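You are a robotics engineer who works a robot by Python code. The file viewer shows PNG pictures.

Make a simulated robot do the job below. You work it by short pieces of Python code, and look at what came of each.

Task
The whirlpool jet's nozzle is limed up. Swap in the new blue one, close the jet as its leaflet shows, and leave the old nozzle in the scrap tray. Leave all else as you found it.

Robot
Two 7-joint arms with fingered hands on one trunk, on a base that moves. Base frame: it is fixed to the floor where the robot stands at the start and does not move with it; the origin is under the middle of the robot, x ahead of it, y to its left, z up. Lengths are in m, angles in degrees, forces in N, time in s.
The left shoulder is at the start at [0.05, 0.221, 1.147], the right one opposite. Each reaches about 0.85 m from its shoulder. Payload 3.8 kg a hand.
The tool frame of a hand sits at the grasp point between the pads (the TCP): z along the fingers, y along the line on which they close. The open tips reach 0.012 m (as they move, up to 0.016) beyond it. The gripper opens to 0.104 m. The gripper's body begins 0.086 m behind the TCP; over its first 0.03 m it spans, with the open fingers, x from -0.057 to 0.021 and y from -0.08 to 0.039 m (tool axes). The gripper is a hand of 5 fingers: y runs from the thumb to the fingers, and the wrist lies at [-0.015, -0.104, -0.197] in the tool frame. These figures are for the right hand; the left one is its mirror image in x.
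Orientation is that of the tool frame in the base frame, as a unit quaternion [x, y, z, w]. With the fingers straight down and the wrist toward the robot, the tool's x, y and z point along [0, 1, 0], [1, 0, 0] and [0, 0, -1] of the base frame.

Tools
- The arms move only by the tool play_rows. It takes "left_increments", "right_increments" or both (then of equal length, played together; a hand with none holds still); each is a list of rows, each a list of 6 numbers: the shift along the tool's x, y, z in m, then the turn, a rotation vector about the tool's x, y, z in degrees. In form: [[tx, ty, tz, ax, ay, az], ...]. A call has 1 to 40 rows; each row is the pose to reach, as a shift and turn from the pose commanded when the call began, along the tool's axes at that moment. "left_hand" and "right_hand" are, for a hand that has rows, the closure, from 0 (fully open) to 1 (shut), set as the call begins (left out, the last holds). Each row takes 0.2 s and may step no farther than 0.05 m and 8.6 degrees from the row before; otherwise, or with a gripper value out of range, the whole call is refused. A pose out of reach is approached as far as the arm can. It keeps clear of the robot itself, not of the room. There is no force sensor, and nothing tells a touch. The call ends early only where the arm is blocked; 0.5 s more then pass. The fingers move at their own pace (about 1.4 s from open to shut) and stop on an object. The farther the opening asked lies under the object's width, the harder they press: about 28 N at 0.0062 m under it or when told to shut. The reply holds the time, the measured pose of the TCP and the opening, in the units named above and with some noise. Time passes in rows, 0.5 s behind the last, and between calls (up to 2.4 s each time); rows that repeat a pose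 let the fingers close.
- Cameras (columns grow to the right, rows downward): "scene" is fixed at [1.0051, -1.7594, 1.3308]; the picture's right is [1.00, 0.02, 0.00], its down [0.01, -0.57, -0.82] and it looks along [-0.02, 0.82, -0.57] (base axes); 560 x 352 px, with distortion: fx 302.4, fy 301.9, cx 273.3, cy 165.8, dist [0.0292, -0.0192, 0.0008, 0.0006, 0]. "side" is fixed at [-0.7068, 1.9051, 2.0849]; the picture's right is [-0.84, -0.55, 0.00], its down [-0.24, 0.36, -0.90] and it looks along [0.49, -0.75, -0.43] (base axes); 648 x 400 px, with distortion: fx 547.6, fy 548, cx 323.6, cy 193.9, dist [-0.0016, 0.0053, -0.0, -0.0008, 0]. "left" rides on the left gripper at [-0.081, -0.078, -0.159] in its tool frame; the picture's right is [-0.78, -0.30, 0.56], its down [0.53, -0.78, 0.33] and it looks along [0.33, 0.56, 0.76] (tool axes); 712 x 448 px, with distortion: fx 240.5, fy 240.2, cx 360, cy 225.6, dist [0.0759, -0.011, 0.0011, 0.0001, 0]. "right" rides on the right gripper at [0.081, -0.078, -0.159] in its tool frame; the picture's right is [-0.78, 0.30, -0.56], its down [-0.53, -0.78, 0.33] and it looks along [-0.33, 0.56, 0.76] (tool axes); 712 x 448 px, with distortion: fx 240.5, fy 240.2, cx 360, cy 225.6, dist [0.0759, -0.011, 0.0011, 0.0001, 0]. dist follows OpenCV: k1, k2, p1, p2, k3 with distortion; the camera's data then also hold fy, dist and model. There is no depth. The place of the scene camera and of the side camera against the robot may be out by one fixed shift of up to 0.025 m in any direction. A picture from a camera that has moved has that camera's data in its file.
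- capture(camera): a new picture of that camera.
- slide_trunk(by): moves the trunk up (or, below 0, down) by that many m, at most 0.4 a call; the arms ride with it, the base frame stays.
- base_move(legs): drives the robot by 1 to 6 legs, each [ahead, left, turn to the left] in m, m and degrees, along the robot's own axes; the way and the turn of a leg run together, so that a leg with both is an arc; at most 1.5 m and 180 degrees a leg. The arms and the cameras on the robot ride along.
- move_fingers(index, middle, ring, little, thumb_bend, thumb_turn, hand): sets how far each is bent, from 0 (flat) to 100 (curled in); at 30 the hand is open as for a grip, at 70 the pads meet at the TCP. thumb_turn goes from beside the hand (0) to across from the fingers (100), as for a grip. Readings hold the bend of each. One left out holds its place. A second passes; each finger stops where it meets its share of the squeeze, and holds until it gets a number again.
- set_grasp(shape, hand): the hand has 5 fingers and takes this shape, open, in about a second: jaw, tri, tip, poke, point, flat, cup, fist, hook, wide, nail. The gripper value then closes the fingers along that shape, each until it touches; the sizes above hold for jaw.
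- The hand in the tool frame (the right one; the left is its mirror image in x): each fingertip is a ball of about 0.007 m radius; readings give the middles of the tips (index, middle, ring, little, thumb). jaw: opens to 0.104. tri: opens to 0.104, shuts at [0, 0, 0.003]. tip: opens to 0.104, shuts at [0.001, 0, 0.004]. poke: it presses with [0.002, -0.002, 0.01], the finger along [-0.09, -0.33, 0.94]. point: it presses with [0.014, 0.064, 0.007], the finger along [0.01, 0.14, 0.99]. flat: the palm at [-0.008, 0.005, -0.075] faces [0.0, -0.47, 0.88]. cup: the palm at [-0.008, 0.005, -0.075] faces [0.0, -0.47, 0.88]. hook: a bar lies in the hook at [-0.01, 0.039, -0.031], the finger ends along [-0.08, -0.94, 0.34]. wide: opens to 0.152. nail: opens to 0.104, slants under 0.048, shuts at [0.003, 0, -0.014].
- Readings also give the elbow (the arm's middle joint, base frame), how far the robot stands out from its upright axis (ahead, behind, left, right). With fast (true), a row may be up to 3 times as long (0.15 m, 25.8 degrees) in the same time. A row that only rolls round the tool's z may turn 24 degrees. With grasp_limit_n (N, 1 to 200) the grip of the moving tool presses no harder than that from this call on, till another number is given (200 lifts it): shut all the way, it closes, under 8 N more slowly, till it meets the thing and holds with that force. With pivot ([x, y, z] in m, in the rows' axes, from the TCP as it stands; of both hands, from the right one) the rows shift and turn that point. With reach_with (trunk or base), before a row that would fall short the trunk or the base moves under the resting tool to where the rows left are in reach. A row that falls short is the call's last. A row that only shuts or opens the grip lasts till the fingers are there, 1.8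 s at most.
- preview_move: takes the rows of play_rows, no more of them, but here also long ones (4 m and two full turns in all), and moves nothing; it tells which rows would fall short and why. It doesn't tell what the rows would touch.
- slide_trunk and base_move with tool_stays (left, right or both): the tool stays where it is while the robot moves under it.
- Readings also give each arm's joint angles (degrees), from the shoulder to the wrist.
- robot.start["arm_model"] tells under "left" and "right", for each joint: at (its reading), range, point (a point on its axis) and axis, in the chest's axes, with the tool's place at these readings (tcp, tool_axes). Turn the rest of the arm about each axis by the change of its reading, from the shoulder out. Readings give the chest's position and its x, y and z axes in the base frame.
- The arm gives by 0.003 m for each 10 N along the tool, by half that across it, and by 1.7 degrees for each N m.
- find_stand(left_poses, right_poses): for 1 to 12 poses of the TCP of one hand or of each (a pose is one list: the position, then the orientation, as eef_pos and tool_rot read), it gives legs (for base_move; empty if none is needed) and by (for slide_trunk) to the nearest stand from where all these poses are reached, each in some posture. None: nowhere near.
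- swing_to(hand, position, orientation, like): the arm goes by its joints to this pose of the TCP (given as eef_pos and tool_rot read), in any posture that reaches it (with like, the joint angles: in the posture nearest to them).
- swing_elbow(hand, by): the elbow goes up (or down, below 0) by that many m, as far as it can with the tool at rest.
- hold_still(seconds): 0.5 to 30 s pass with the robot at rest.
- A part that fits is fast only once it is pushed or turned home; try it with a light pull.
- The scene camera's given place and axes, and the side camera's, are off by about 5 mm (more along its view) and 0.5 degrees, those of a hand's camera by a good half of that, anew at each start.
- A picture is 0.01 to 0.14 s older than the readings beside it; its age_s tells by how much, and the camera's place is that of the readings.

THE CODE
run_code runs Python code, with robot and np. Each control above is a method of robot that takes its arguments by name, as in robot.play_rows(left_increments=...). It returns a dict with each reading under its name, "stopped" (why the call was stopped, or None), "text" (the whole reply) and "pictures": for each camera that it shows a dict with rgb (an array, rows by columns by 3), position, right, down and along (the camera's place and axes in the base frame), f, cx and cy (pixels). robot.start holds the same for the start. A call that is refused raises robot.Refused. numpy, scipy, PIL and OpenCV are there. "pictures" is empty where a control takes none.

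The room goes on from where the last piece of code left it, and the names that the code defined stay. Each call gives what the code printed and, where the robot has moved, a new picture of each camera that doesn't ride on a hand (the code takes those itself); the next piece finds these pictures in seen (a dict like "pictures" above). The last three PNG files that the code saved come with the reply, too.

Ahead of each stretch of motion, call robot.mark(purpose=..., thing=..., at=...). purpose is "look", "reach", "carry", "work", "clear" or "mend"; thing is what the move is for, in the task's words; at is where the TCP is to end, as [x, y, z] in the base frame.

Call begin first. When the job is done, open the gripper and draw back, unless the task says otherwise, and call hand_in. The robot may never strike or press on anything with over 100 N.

Request:
begin()

```text
The code runs in /workdir/runs/start0.
time: 0.0
left_eef_pos: [0.5765, 0.1265, 0.9313]
left_tool_rot: [0.707, 0.707, 0.0, 0.0]
left_opening: 0.1037
left_shape: jaw
left_bend: [30.0, 30.0, 30.0, 30.0, 30.0, 97.0]
left_fingertips: [[-0.006, 0.0582, 0.0035], [0.0109, 0.0594, 0.0037], [0.028, 0.06, -0.0003], [0.0436, 0.0572, -0.019], [-0.0003, -0.0583, 0.0019]]
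left_joint angles: [44.6, 12.0, -22.2, 103.7, 11.0, -98.4, 24.3]
left_elbow: [0.2452, 0.2723, 0.9337]
right_eef_pos: [0.4814, -0.3656, 0.9398]
right_tool_rot: [0.707, 0.707, 0.0, -0.001]
right_opening: 0.1038
right_shape: jaw
right_bend: [30.0, 30.0, 30.0, 30.0, 30.0, 97.0]
right_fingertips: [[0.0059, 0.0573, 0.0025], [-0.0108, 0.059, 0.0049], [-0.0286, 0.0589, -0.0002], [-0.0425, 0.0567, -0.0192], [0.0, -0.0591, 0.002]]
right_joint angles: [24.5, 92.8, -19.5, 120.0, -110.3, 54.6, -143.4]
right_elbow: [0.0776, -0.5117, 1.1611]
trunk travel left (down, up): [-0.225, 0.231]
robot x, y, heading: [0.0007, -0.0013, 0.0]
stands out: [0.654, 0.316, 0.336, 0.58]
chest position: [0.0106, -0.0002, 1.1521]
chest axes: [[0.99, 0.0, -0.1411], [0.0, 1.0, 0.0001], [0.1411, -0.0001, 0.99]]
at 0 s; pictures: scene, side
```

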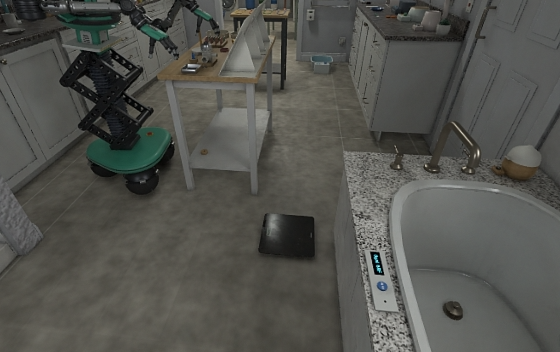

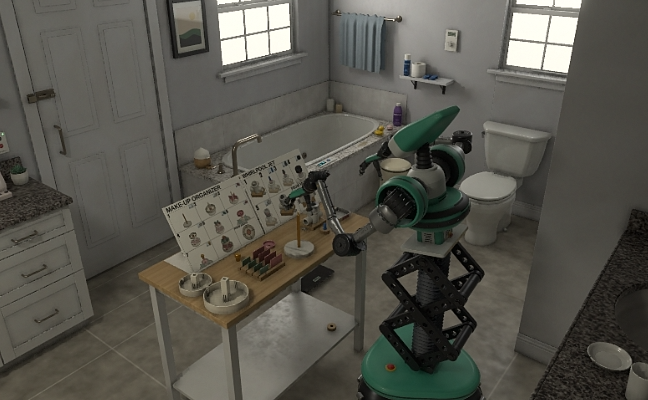

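```python
from PIL import Image
import cv2, os
print(robot.start.keys())
print(robot.start['arm_model'])
def save(p, name, s=1, crop=None):
    im = Image.fromarray(p['rgb'])
    if crop: im = im.crop(crop)
    if s!=1: im = im.resize((int(im.width*s), int(im.height*s)), Image.LANCZOS)
    im.save(name)
L=robot.capture(camera='left'); R=robot.capture(camera='right')
print(L.keys())
for k,v in L['pictures']['left'].items():
    if k!='rgb': print(k,v)
save(L['pictures']['left'],'l.png',2); save(R['pictures']['right'],'r.png',2)
save(robot.start['pictures']['side'],'s.png',5,(130,130,390,340))
```

```text
dict_keys(['stopped', 'text', 'time', 'left_eef_pos', 'left_tool_rot', 'left_opening', 'left_shape', 'left_bend', 'left_fingertips', 'left_joint angles', 'left_elbow', 'right_eef_pos', 'right_tool_rot', 'right_opening', 'right_shape', 'right_bend', 'right_fingertips', 'right_joint angles', 'right_elbow', 'trunk travel left (down, up)', 'robot x, y, heading', 'stands out', 'chest position', 'chest axes', 'pictures', 'arm_model'])
{'left': {'at': [44.55, 11.99, -22.15, 103.66, 11.01, -98.42, 24.33], 'range': [[-66.0, 170.0], [-23.0, 147.0], [-147.0, 147.0], [2.0, 144.0], [-164.0, 164.0], [-115.0, 115.0], [-172.0, 172.0]], 'point': [[0.0397, 0.1522, 0.0002], [0.0397, 0.2212, 0.0002], [0.0998, 0.2394, -0.0608], [0.2613, 0.2709, -0.1857], [0.3419, 0.2316, -0.1237], [0.4606, 0.1407, 0.0417], [0.4996, 0.1407, 0.0029]], 'axis': [[0.0, -1.0, 0.0001], [0.7124, 0.0, 0.7017], [-0.6864, -0.2077, 0.6969], [-0.1336, -0.906, -0.4016], [-0.5324, 0.4074, -0.742], [-0.2907, -0.9112, -0.2918], [-0.7084, 0.0, 0.7058]], 'slides': [False, False, False, False, False, False, False], 'tcp': [0.5919, 0.1257, -0.1388], 'tool_axes': [[0.0, 1.0, -0.0001], [0.99, 0.0, 0.141], [0.141, -0.0001, -0.99]]},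 'right': {'at': [24.47, 92.8, -19.47, 120.05, -110.3, 54.55, -143.38], 'range': [[-66.0, 170.0], [-23.0, 147.0], [-147.0, 147.0], [2.0, 144.0], [-164.0, 164.0], [-115.0, 115.0], [-172.0, 172.0]], 'point': [[0.0397, -0.152, 0.0002], [0.0397, -0.221, 0.0002], [0.0379, -0.3085, 0.0041], [0.0632, -0.5132, 0.0159], [0.169, -0.488, 0.0239], [0.3636, -0.3796, 0.0359], [0.4025, -0.3796, -0.0029]], 'axis': [[0.0, -1.0, 0.0001], [-0.91, 0.0, -0.4145], [-0.0203, -0.9988, 0.0446], [-0.087, 0.0462, 0.9951], [0.8723, 0.486, 0.0537], [-0.4211, 0.8025, -0.4226], [0.7083, 0.0, -0.7059]], 'slides': [False, False, False, False, False, False, False], 'tcp': [0.4948, -0.3646, -0.1446], 'tool_axes': [[-0.0002, 1.0, -0.0002], [0.99, 0.0002, 0.1409], [0.1409, -0.0001, -0.99]]}}
dict_keys(['stopped', 'text', 'taken', 'pictures'])
position [0.5002 0.0442 1.0909]
right [-0.2952 -0.7767 -0.5565]
down [-0.7775  0.5337 -0.3326]
along [ 0.5554  0.3345 -0.7614]
f 240.5
cx 360.0
cy 225.6
fy 240.2
dist [ 0.0759 -0.011   0.0011  0.0001  0.    ]
model radial
age_s 0.036
at 0 s; pictures: l.png, r.png, s.png
```

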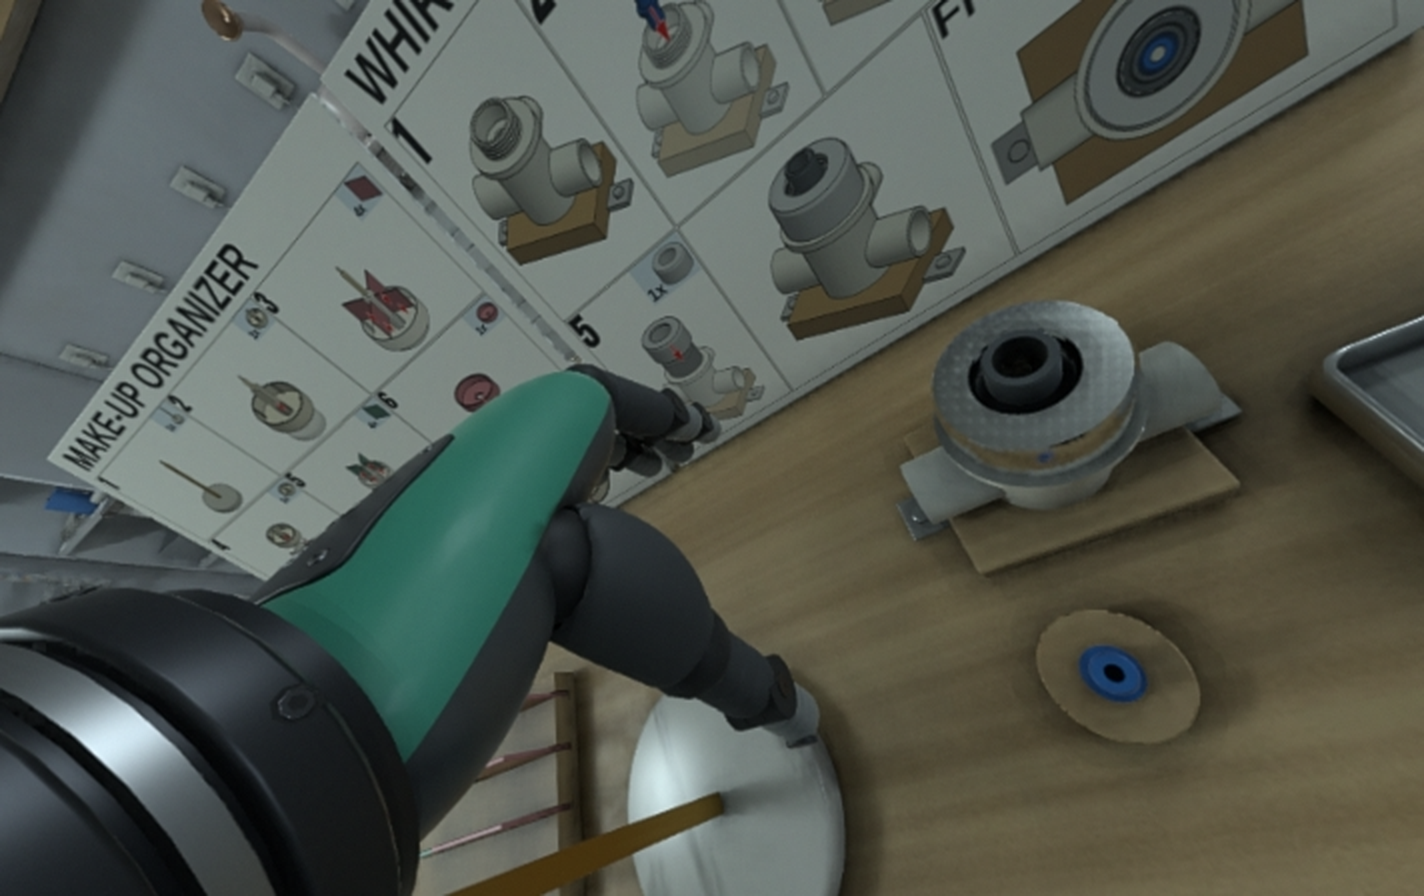

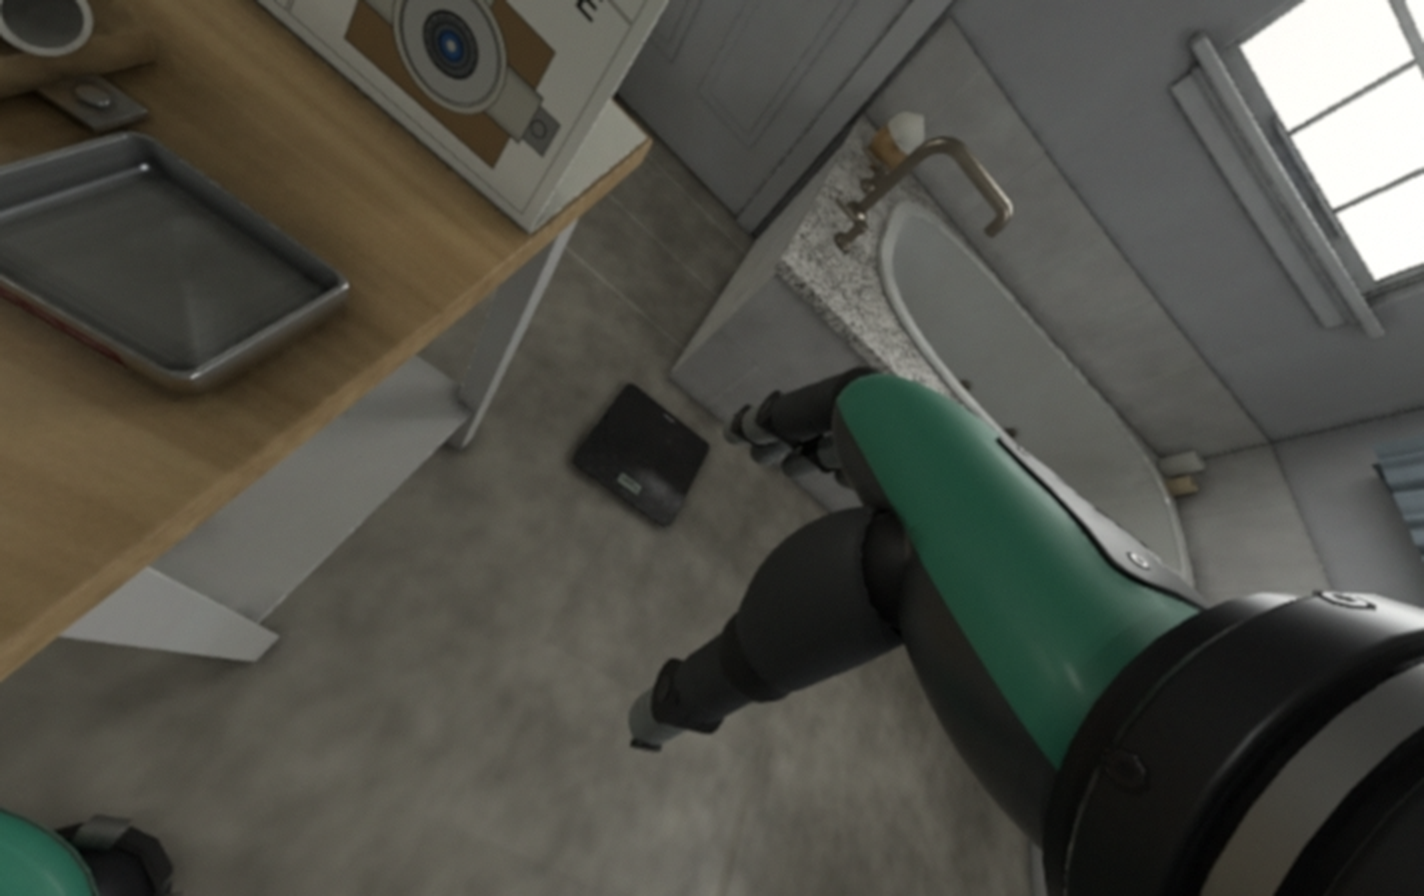

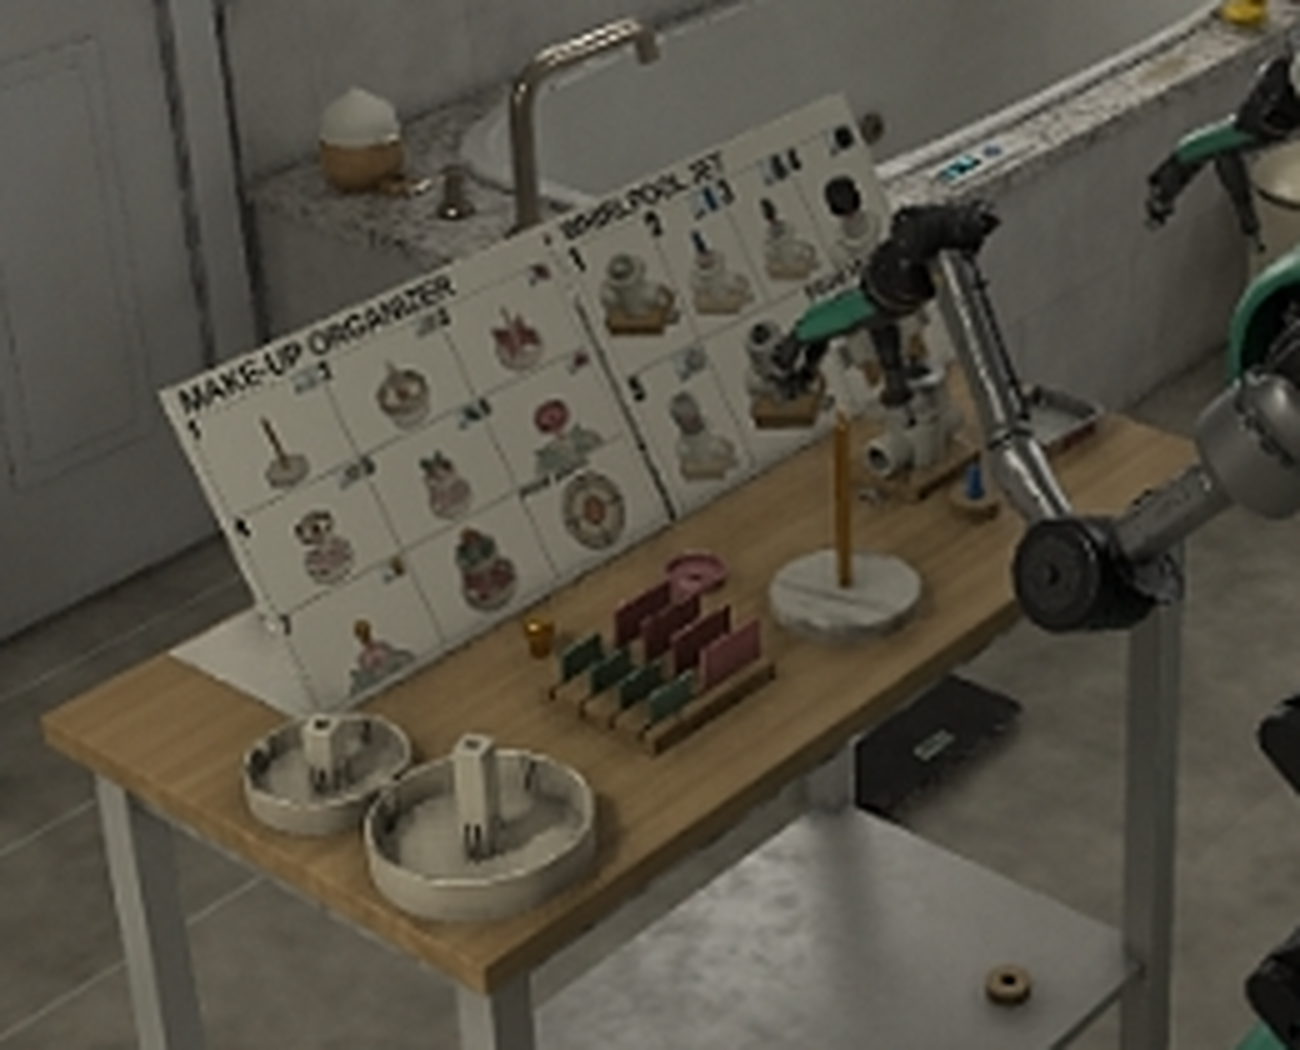

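```python
pl=L['pictures']['left']; pr=R['pictures']['right']
save(pl,'a.png',6,(430,130,660,390))
save(pl,'b.png',4,(160,0,560,240))
save(robot.start['pictures']['scene'],'c.png',8,(150,0,290,100))
for k,v in robot.start['pictures']['scene'].items():
    if k!='rgb': print(k,v)
for k,v in robot.start['pictures']['side'].items():
    if k!='rgb': print(k,v)
```

```text
position [ 1.0051 -1.7594  1.3308]
right [0.9998 0.0214 0.    ]
down [ 0.0122 -0.5702 -0.8214]
along [-0.0176  0.8213 -0.5703]
f 302.4
cx 273.3
cy 165.8
fy 301.9
dist [ 0.0292 -0.0192  0.0008  0.0006  0.    ]
model radial
age_s 0.069
position [-0.7068  1.9051  2.0849]
right [-0.8369 -0.5474  0.    ]
down [-0.2365  0.3615 -0.9019]
along [ 0.4937 -0.7548 -0.432 ]
f 547.6
cx 323.6
cy 193.9
fy 548.0
dist [-0.0016  0.0053 -0.     -0.0008  0.    ]
model radial
age_s 0.038
at 0 s; pictures: a.png, b.png, c.png
```

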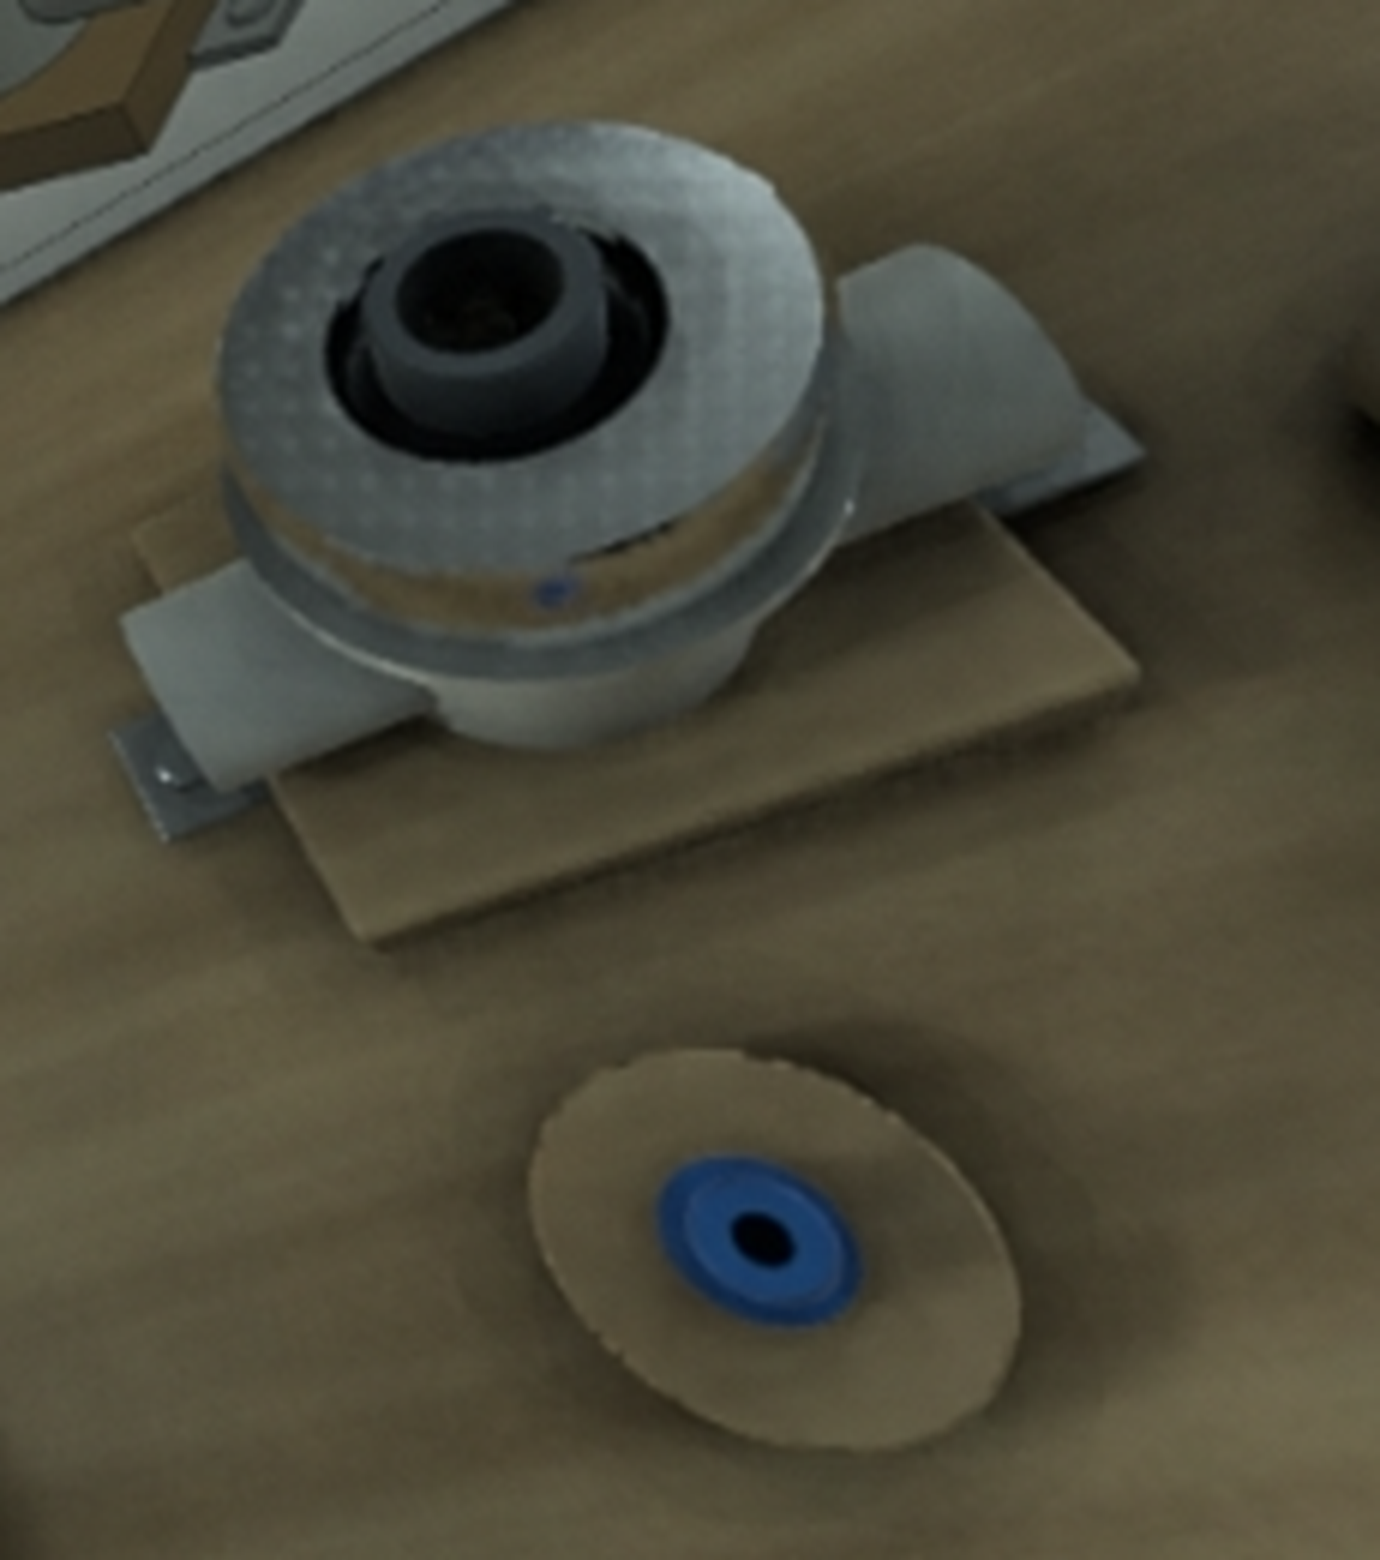

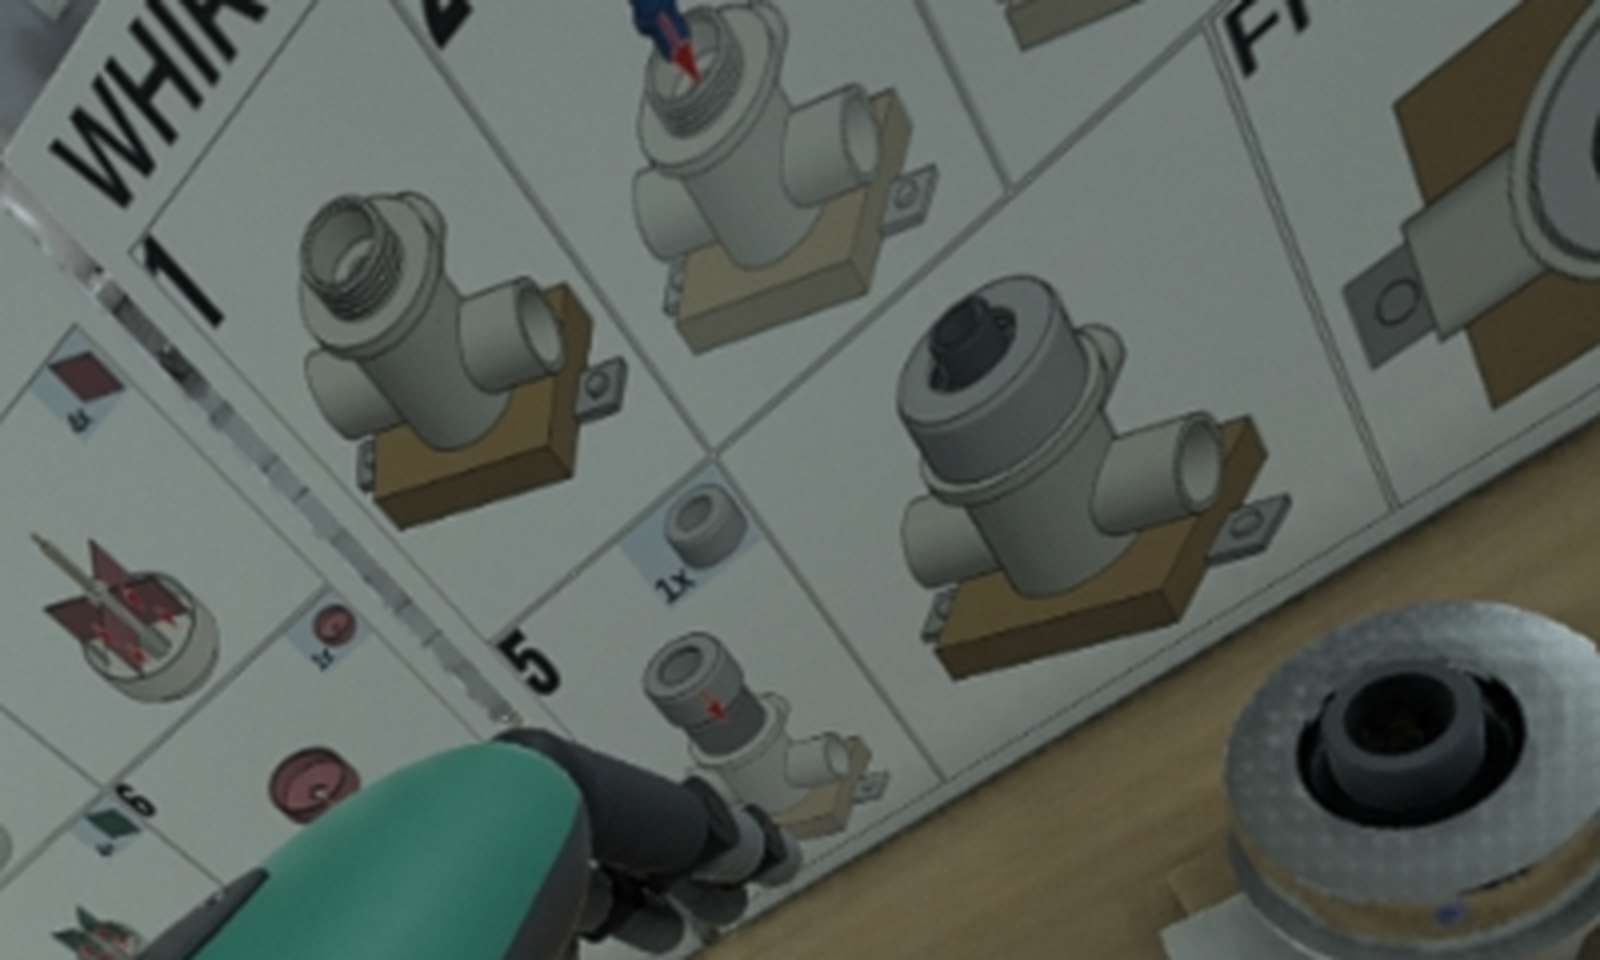

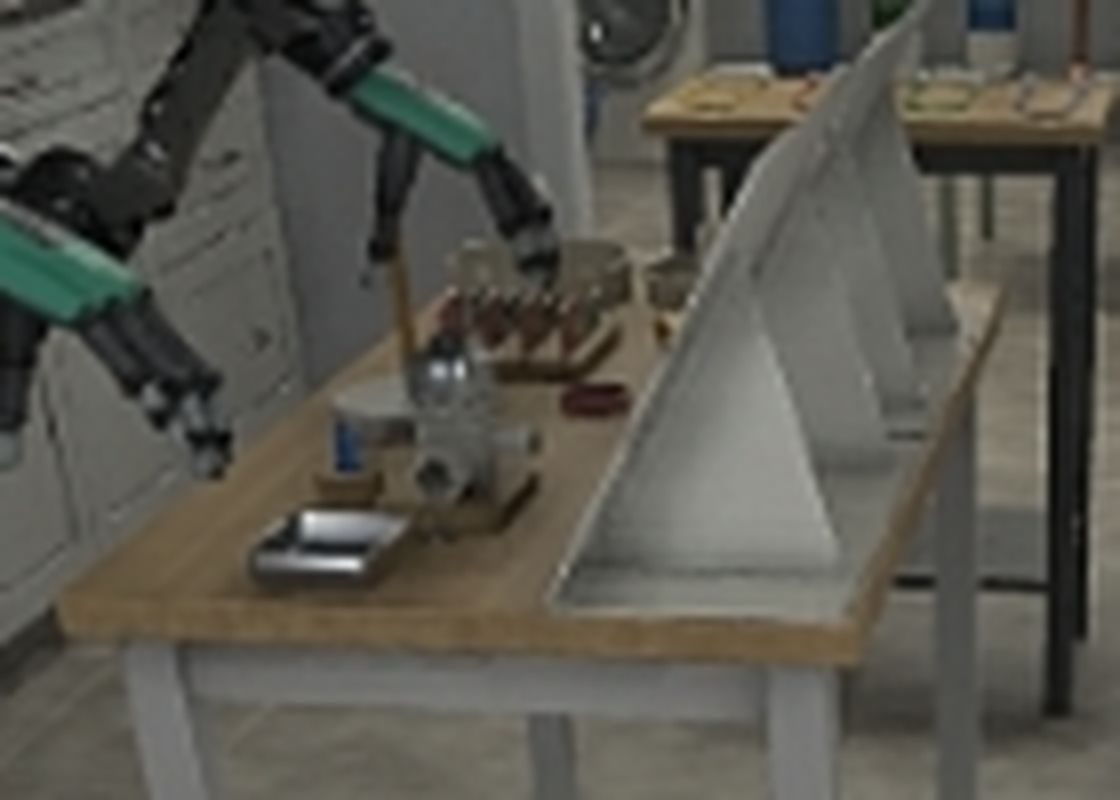

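```python
from scipy.spatial.transform import Rotation as Rot
from scipy.optimize import least_squares
np.set_printoptions(precision=4, suppress=True, linewidth=160)
def Kof(p): return np.array([[p['f'],0,p['cx']],[0,p.get('fy',p['f']),p['cy']],[0,0,1.]])
def Rof(p):
    M=np.array([p['right'],p['down'],p['along']],float)
    u,s,vt=np.linalg.svd(M); return u@vt
def ray(p,uv):
    x=cv2.undistortPointsIter(np.array([[uv]],float),Kof(p),np.array(p['dist'],float),None,None,(3,100,1e-10))[0,0]
    d=Rof(p).T@np.array([x[0],x[1],1.]); return d/np.linalg.norm(d)
def proj(p,X):
    X=np.atleast_2d(np.array(X,float)); c=(X-np.array(p['position']))@Rof(p).T
    x=c[:,0]/c[:,2]; y=c[:,1]/c[:,2]; k1,k2,p1,p2,k3=p['dist']; r2=x*x+y*y
    f=1+k1*r2+k2*r2**2+k3*r2**3
    xd=x*f+2*p1*x*y+p2*(r2+2*x*x); yd=y*f+p1*(r2+2*y*y)+2*p2*x*y
    K=Kof(p); out=np.stack([K[0,0]*xd+K[0,2],K[1,1]*yd+K[1,2]],1)
    out[(c[:,2]<=0)|(r2>4.5)]=-1e4
    return out
def onz(p,uv,z):
    d=ray(p,uv); o=np.array(p['position']); return o+d*(z-o[2])/d[2]
def tri(obs):
    A=np.zeros((3,3)); b=np.zeros(3)
    for p,uv in obs:
        d=ray(p,uv); M=np.eye(3)-np.outer(d,d); A+=M; b+=M@np.array(p['position'])
    X=np.linalg.solve(A,b)
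    return X,[proj(p,X)[0]-np.array(uv) for p,uv in obs]
def cap(cam,n=6):
    ps=[robot.capture(camera=cam)['pictures'][cam] for _ in range(n)]
    p=dict(ps[-1]); p['rgb']=np.clip(np.mean([q['rgb'].astype(float) for q in ps],0)+.5,0,255).astype(np.uint8)
    p['f32']=np.mean([q['rgb'].astype(np.float32) for q in ps],0)
    for k in ['position','right','down','along']: p[k]=np.mean([q[k] for q in ps],0)
    return p
def plane(p,o,ex,ey,w,h,res):
    xs=np.arange(0,w,res); ys=np.arange(0,h,res); gx,gy=np.meshgrid(xs,ys)
    X=np.array(o)+gx[...,None]*np.array(ex)+gy[...,None]*np.array(ey)
    uv=proj(p,X.reshape(-1,3)).reshape(len(ys),len(xs),2).astype(np.float32)
    return cv2.remap(p['rgb'],uv[...,0],uv[...,1],cv2.INTER_CUBIC)
def zoom(p,name,crop,s,gain=1,gam=1,grid=10,marks=None):
    a=p.get('f32',p['rgb']).astype(np.float32)[crop[1]:crop[3],crop[0]:crop[2]]
    a=255*np.clip(a*gain/255,0,1)**gam
    a=cv2.resize(a,None,fx=s,fy=s,interpolation=cv2.INTER_CUBIC)
    a=np.ascontiguousarray(np.clip(a,0,255).astype(np.uint8))
    if grid:
        for u in range((crop[0]//grid+1)*grid,crop[2],grid):
            x=int((u-crop[0]+.5)*s); cv2.line(a,(x,0),(x,8),(255,255,0),1); cv2.putText(a,str(u),(x-12,20),0,.4,(255,255,0),1)
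        for v in range((crop[1]//grid+1)*grid,crop[3],grid):
            y=int((v-crop[1]+.5)*s); cv2.line(a,(0,y),(8,y),(255,255,0),1); cv2.putText(a,str(v),(10,y+4),0,.4,(255,255,0),1)
    if marks is not None:
        for m,c in marks:
            for u,v in np.atleast_2d(m):
                if abs(u)<5000: cv2.circle(a,(int((u-crop[0]+.5)*s),int((v-crop[1]+.5)*s)),1,c,-1)
    if name: Image.fromarray(a).save(name)
    return a
pl0=cap('left',10); pr0=cap('right',10); sc0=cap('scene',16); sd0=cap('side',16)
print(np.std([robot.capture(camera='left')['pictures']['left']['position'] for _ in range(4)],0))
zoom(sd0,'a.png',(235,140,375,245),10,1.4)
zoom(sc0,'b.png',(155,25,245,90),15,1.4)
zoom(pr0,'c.png',(0,0,340,220),4,1.4,grid=20)
```

```text
[0. 0. 0.]
at 0 s; pictures: a.png, b.png, c.png
```

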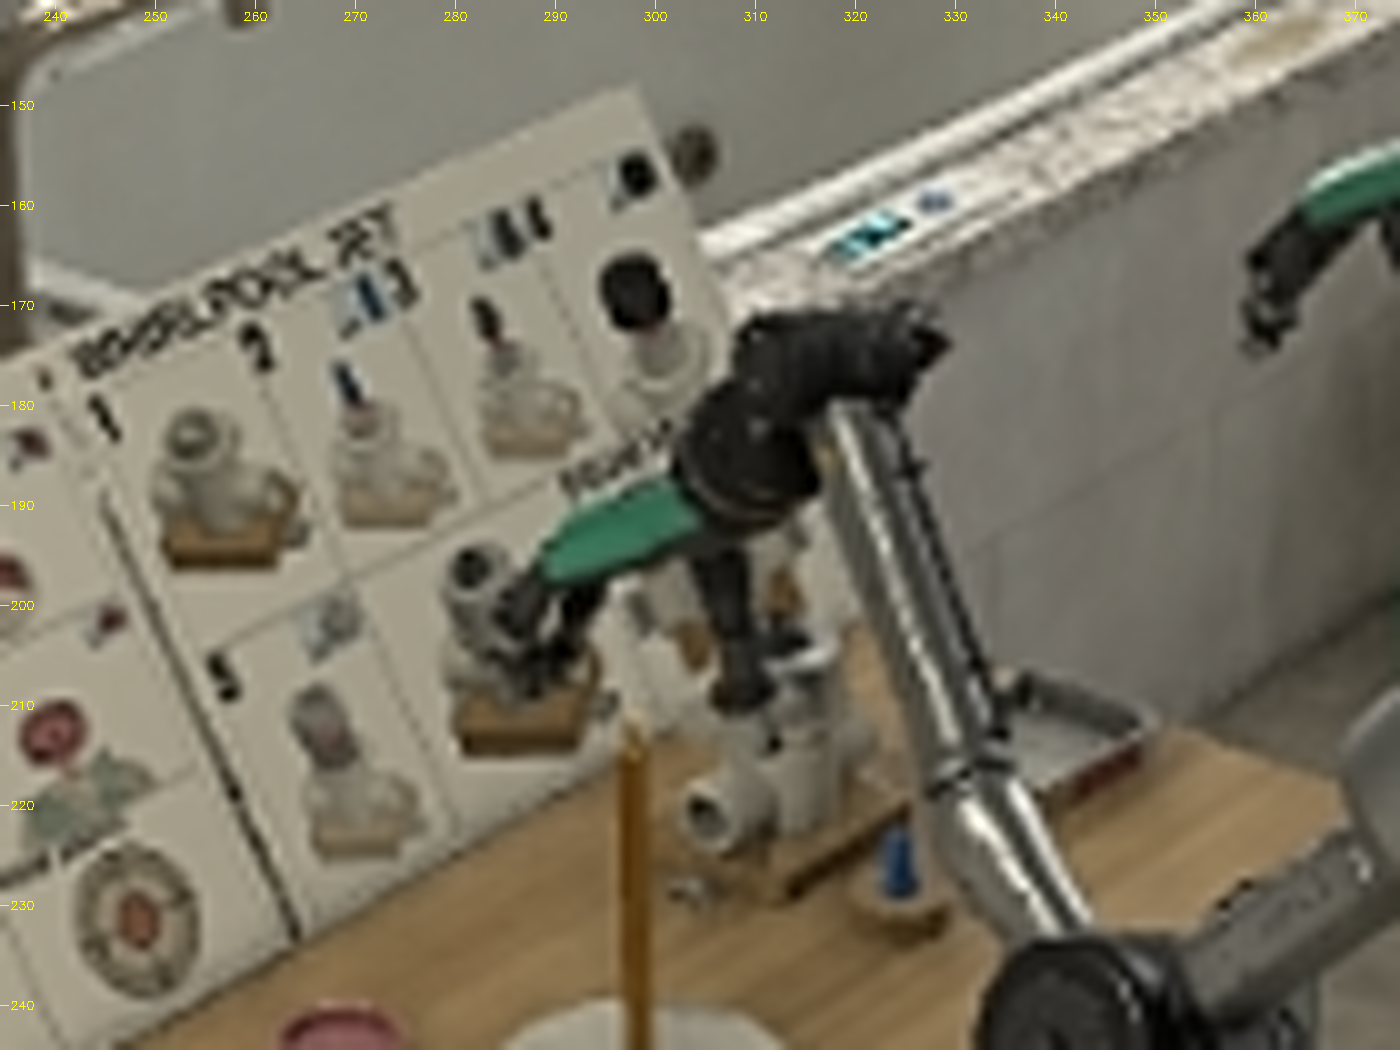

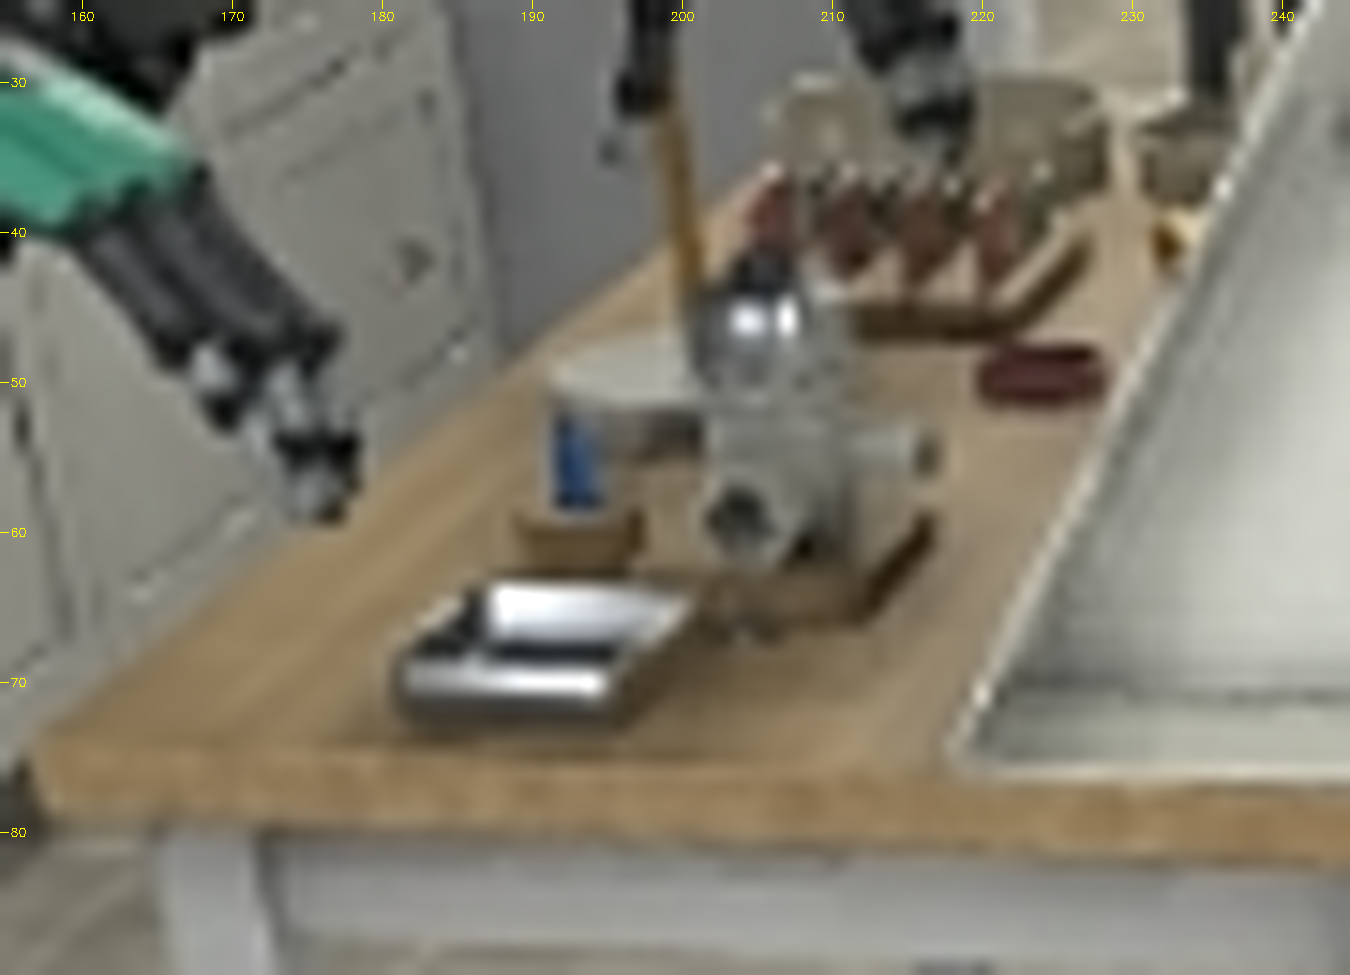

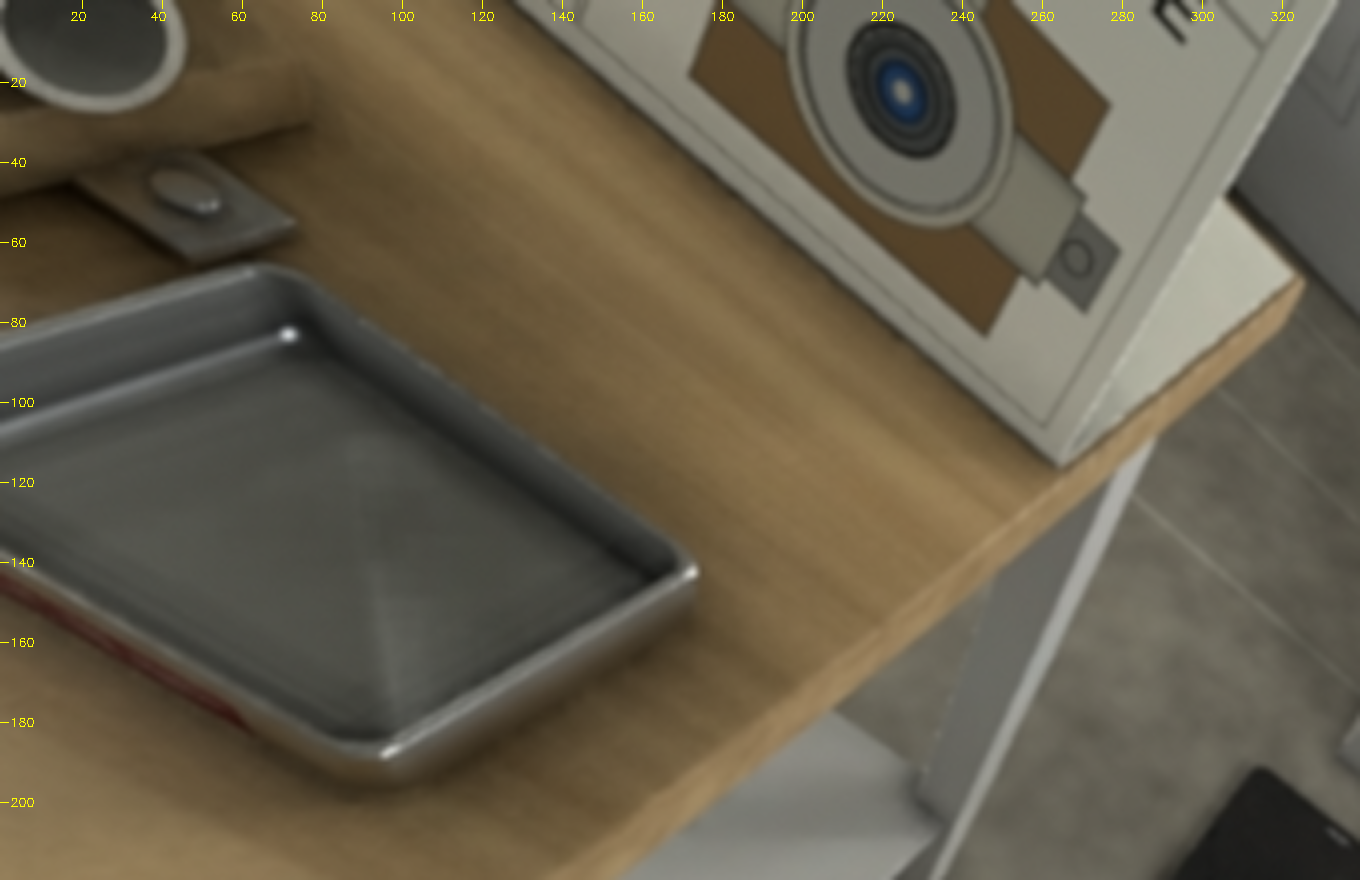

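```python
zoom(pl0,'a.png',(480,0,712,150),6,1.5)
zoom(pl0,'b.png',(440,140,712,290),5,1.5)
zoom(pl0,'c.png',(500,290,620,385),10,1.5)
```

```text
at 0 s; pictures: a.png, b.png, c.png
```

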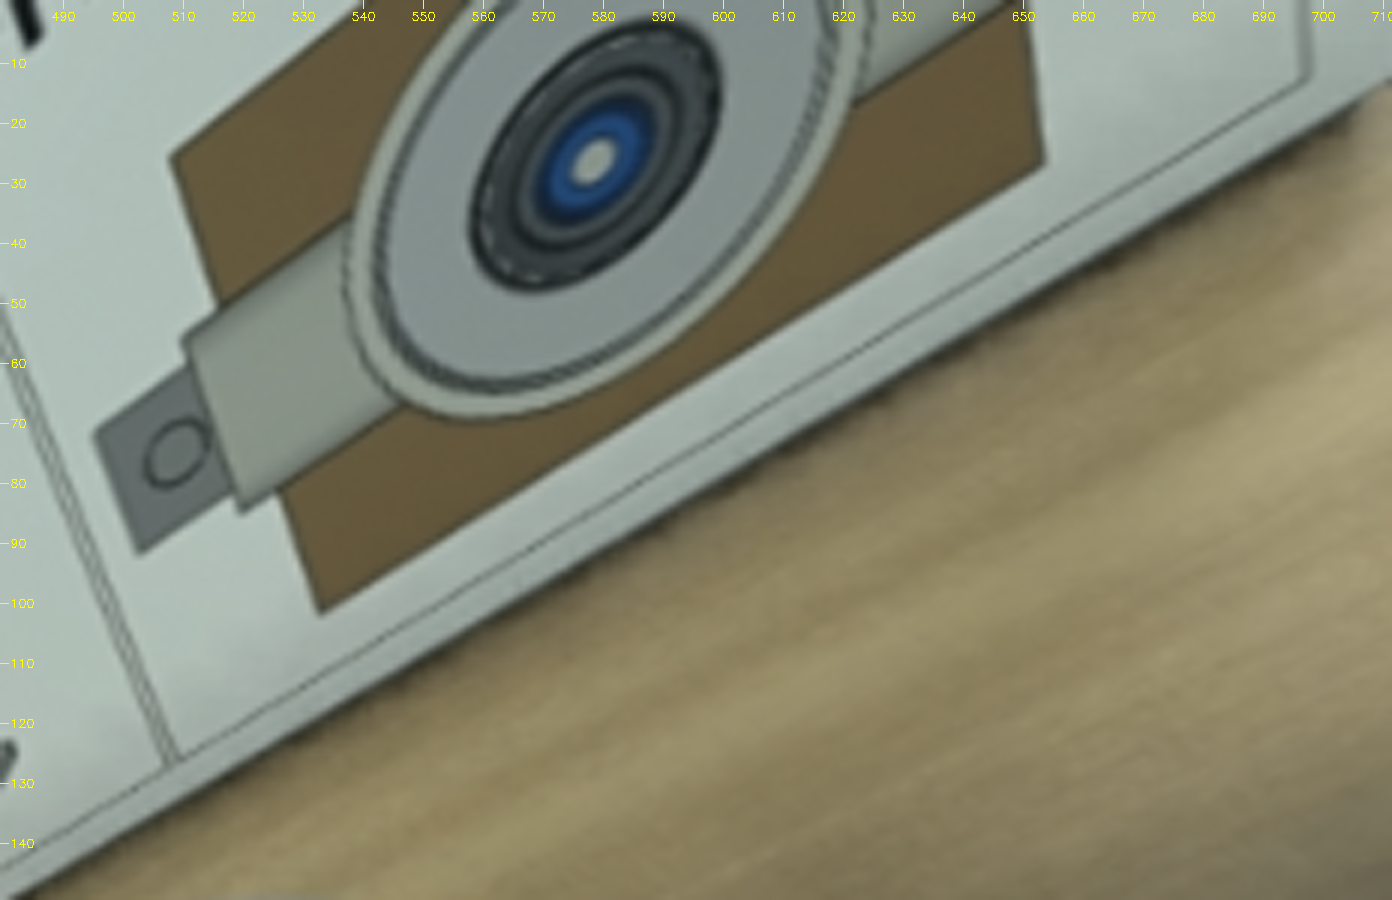

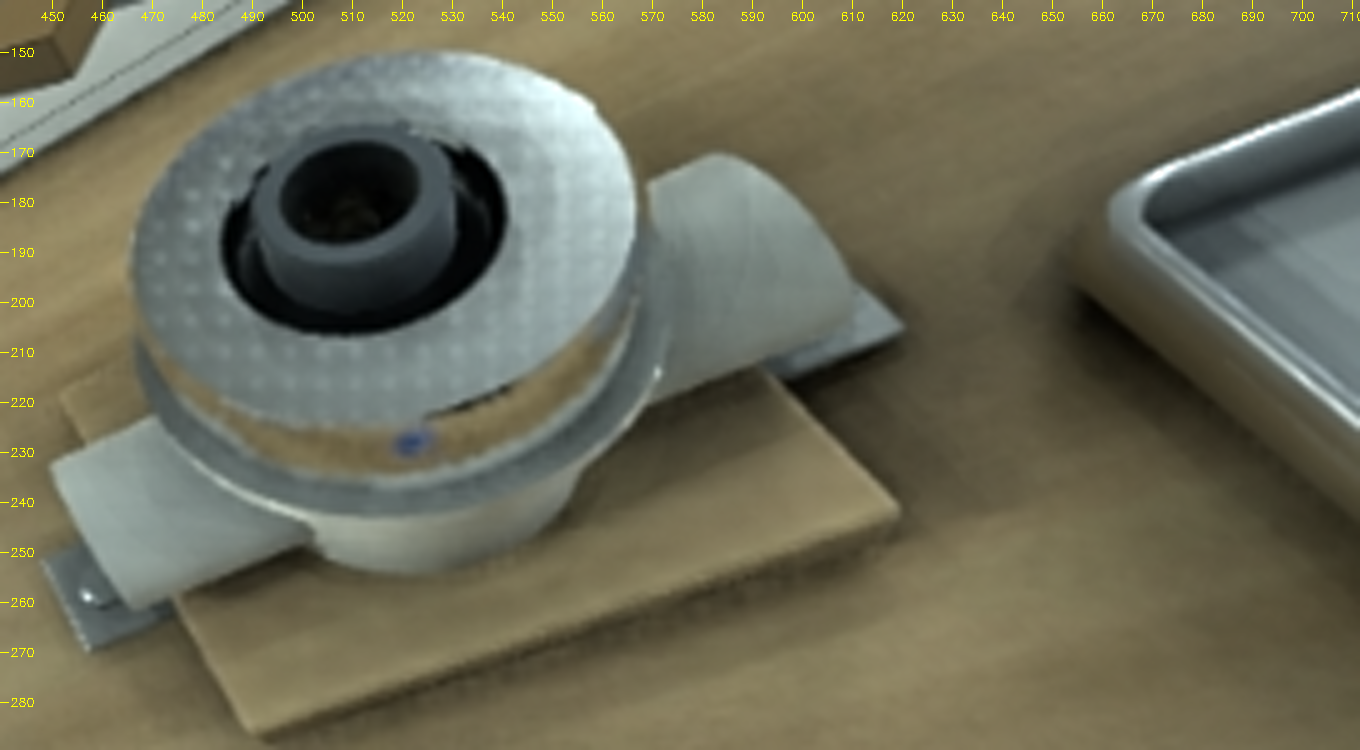

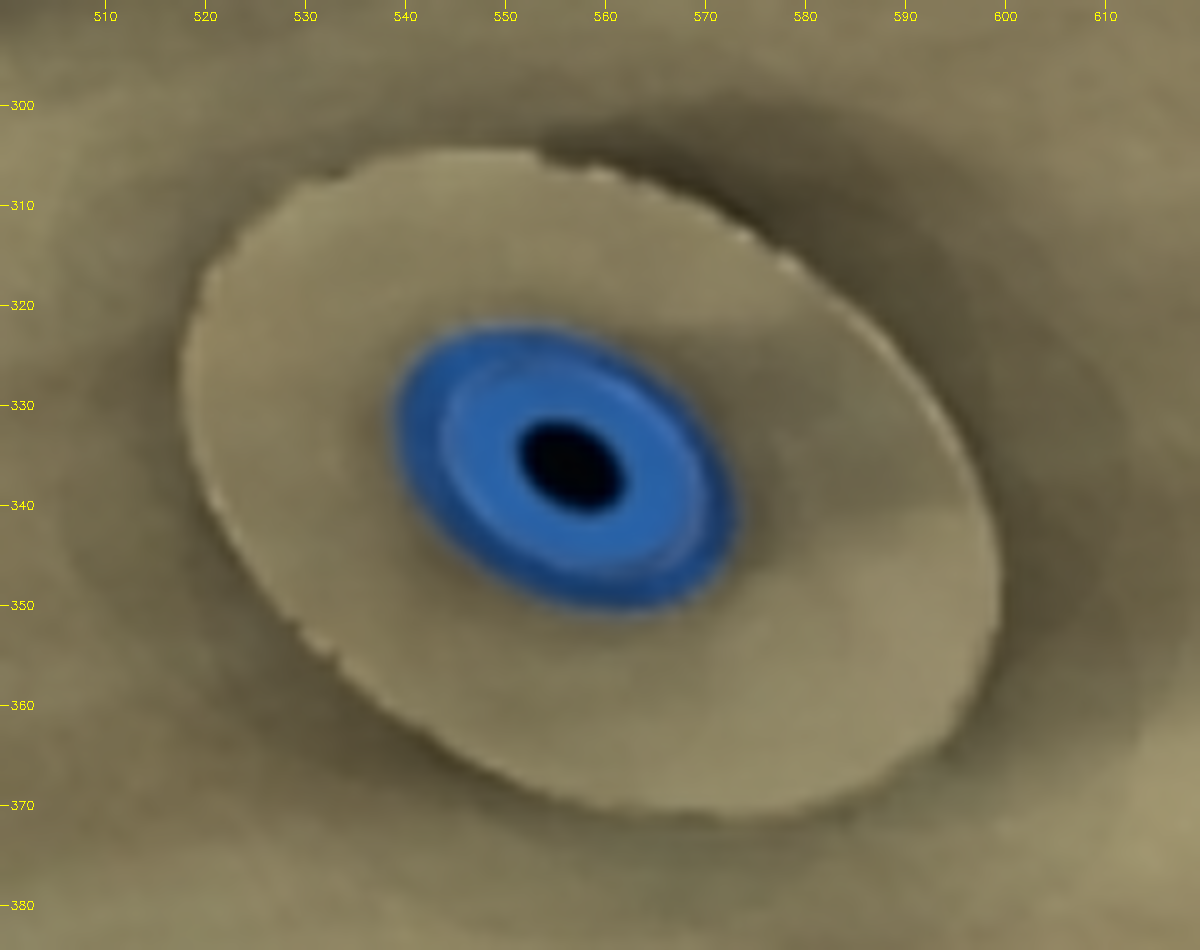

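```python
pts={'leaf_c':[(pl0,(578.3,26.3)),(pr0,(225,22))],
'leaf_bl':[(pl0,(533,101.8)),(pr0,(171.8,18))],
'leaf_br':[(pl0,(653.5,26.7)),(pr0,(246,83.5))],
'leaf_frame':[(pl0,(697.5,13)),(pr0,(260.5,106))],
'tab':[(pl0,(620.3,204.8)),(pr0,(47,64.5))],
}
for k,o in pts.items(): print(k,*tri(o))
print(tri([(pl0,(556.7,336.2)),(sd0,(324.3,222.3)),(sc0,(192.5,52))]))
print(tri([(pl0,(509.5,178)),(sd0,(313,203)),(sc0,(205.5,41))]))
print(tri([(pl0,(556.7,336.2)),(sd0,(324.3,222.3))]))
print(tri([(pl0,(556.7,336.2)),(sc0,(192.5,52))]))
print(tri([(pr0,(325,70)),(sc0,(257.3,78.5))]))
print(tri([(pr0,(264.5,116)),(sc0,(218,75.5))]))
```

```text
leaf_c [ 0.7152 -0.1296  0.8576] [array([0.3856, 1.9043]), array([ 0.8786, -1.0865])]
leaf_bl [ 0.6991 -0.081   0.8236] [array([0.4366, 1.3989]), array([ 0.9316, -0.9116])]
leaf_br [ 0.6915 -0.1753  0.8234] [array([0.3821, 1.8999]), array([ 0.8637, -0.8753])]
leaf_frame [ 0.6841 -0.202   0.8141] [array([0.3502, 1.8367]), array([ 0.7834, -0.7668])]
tab [ 0.5683 -0.0643  0.8053] [array([1.264 , 2.4884]), array([ 2.809 , -1.0765])]
(array([0.5022, 0.0406, 0.8741]), [array([-8.5516, -5.4714]), array([1.2071, 0.2316]), array([ 0.1506, -0.2075])])
(array([0.5869, 0.0111, 0.9378]), [array([-12.5659,  -7.099 ]), array([0.7871, 0.2875]), array([-0.6787,  0.3814])])
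(array([0.5024, 0.0413, 0.8758]), [array([-9.9473, -5.3533]), array([ 1.0911, -0.0272])])
(array([0.4998, 0.0389, 0.8733]), [array([-2.878 , -2.5071]), array([-0.3092,  0.0133])])
(array([ 0.8854, -0.2273,  0.804 ]), [array([ 1.3358, -5.5535]), array([-0.8491,  1.622 ])])
(array([ 0.6803, -0.2099,  0.8147]), [array([ 0.833 , -5.5566]), array([-0.8756,  1.1209])])
at 0 s; pictures: none, as the robot has not moved
```

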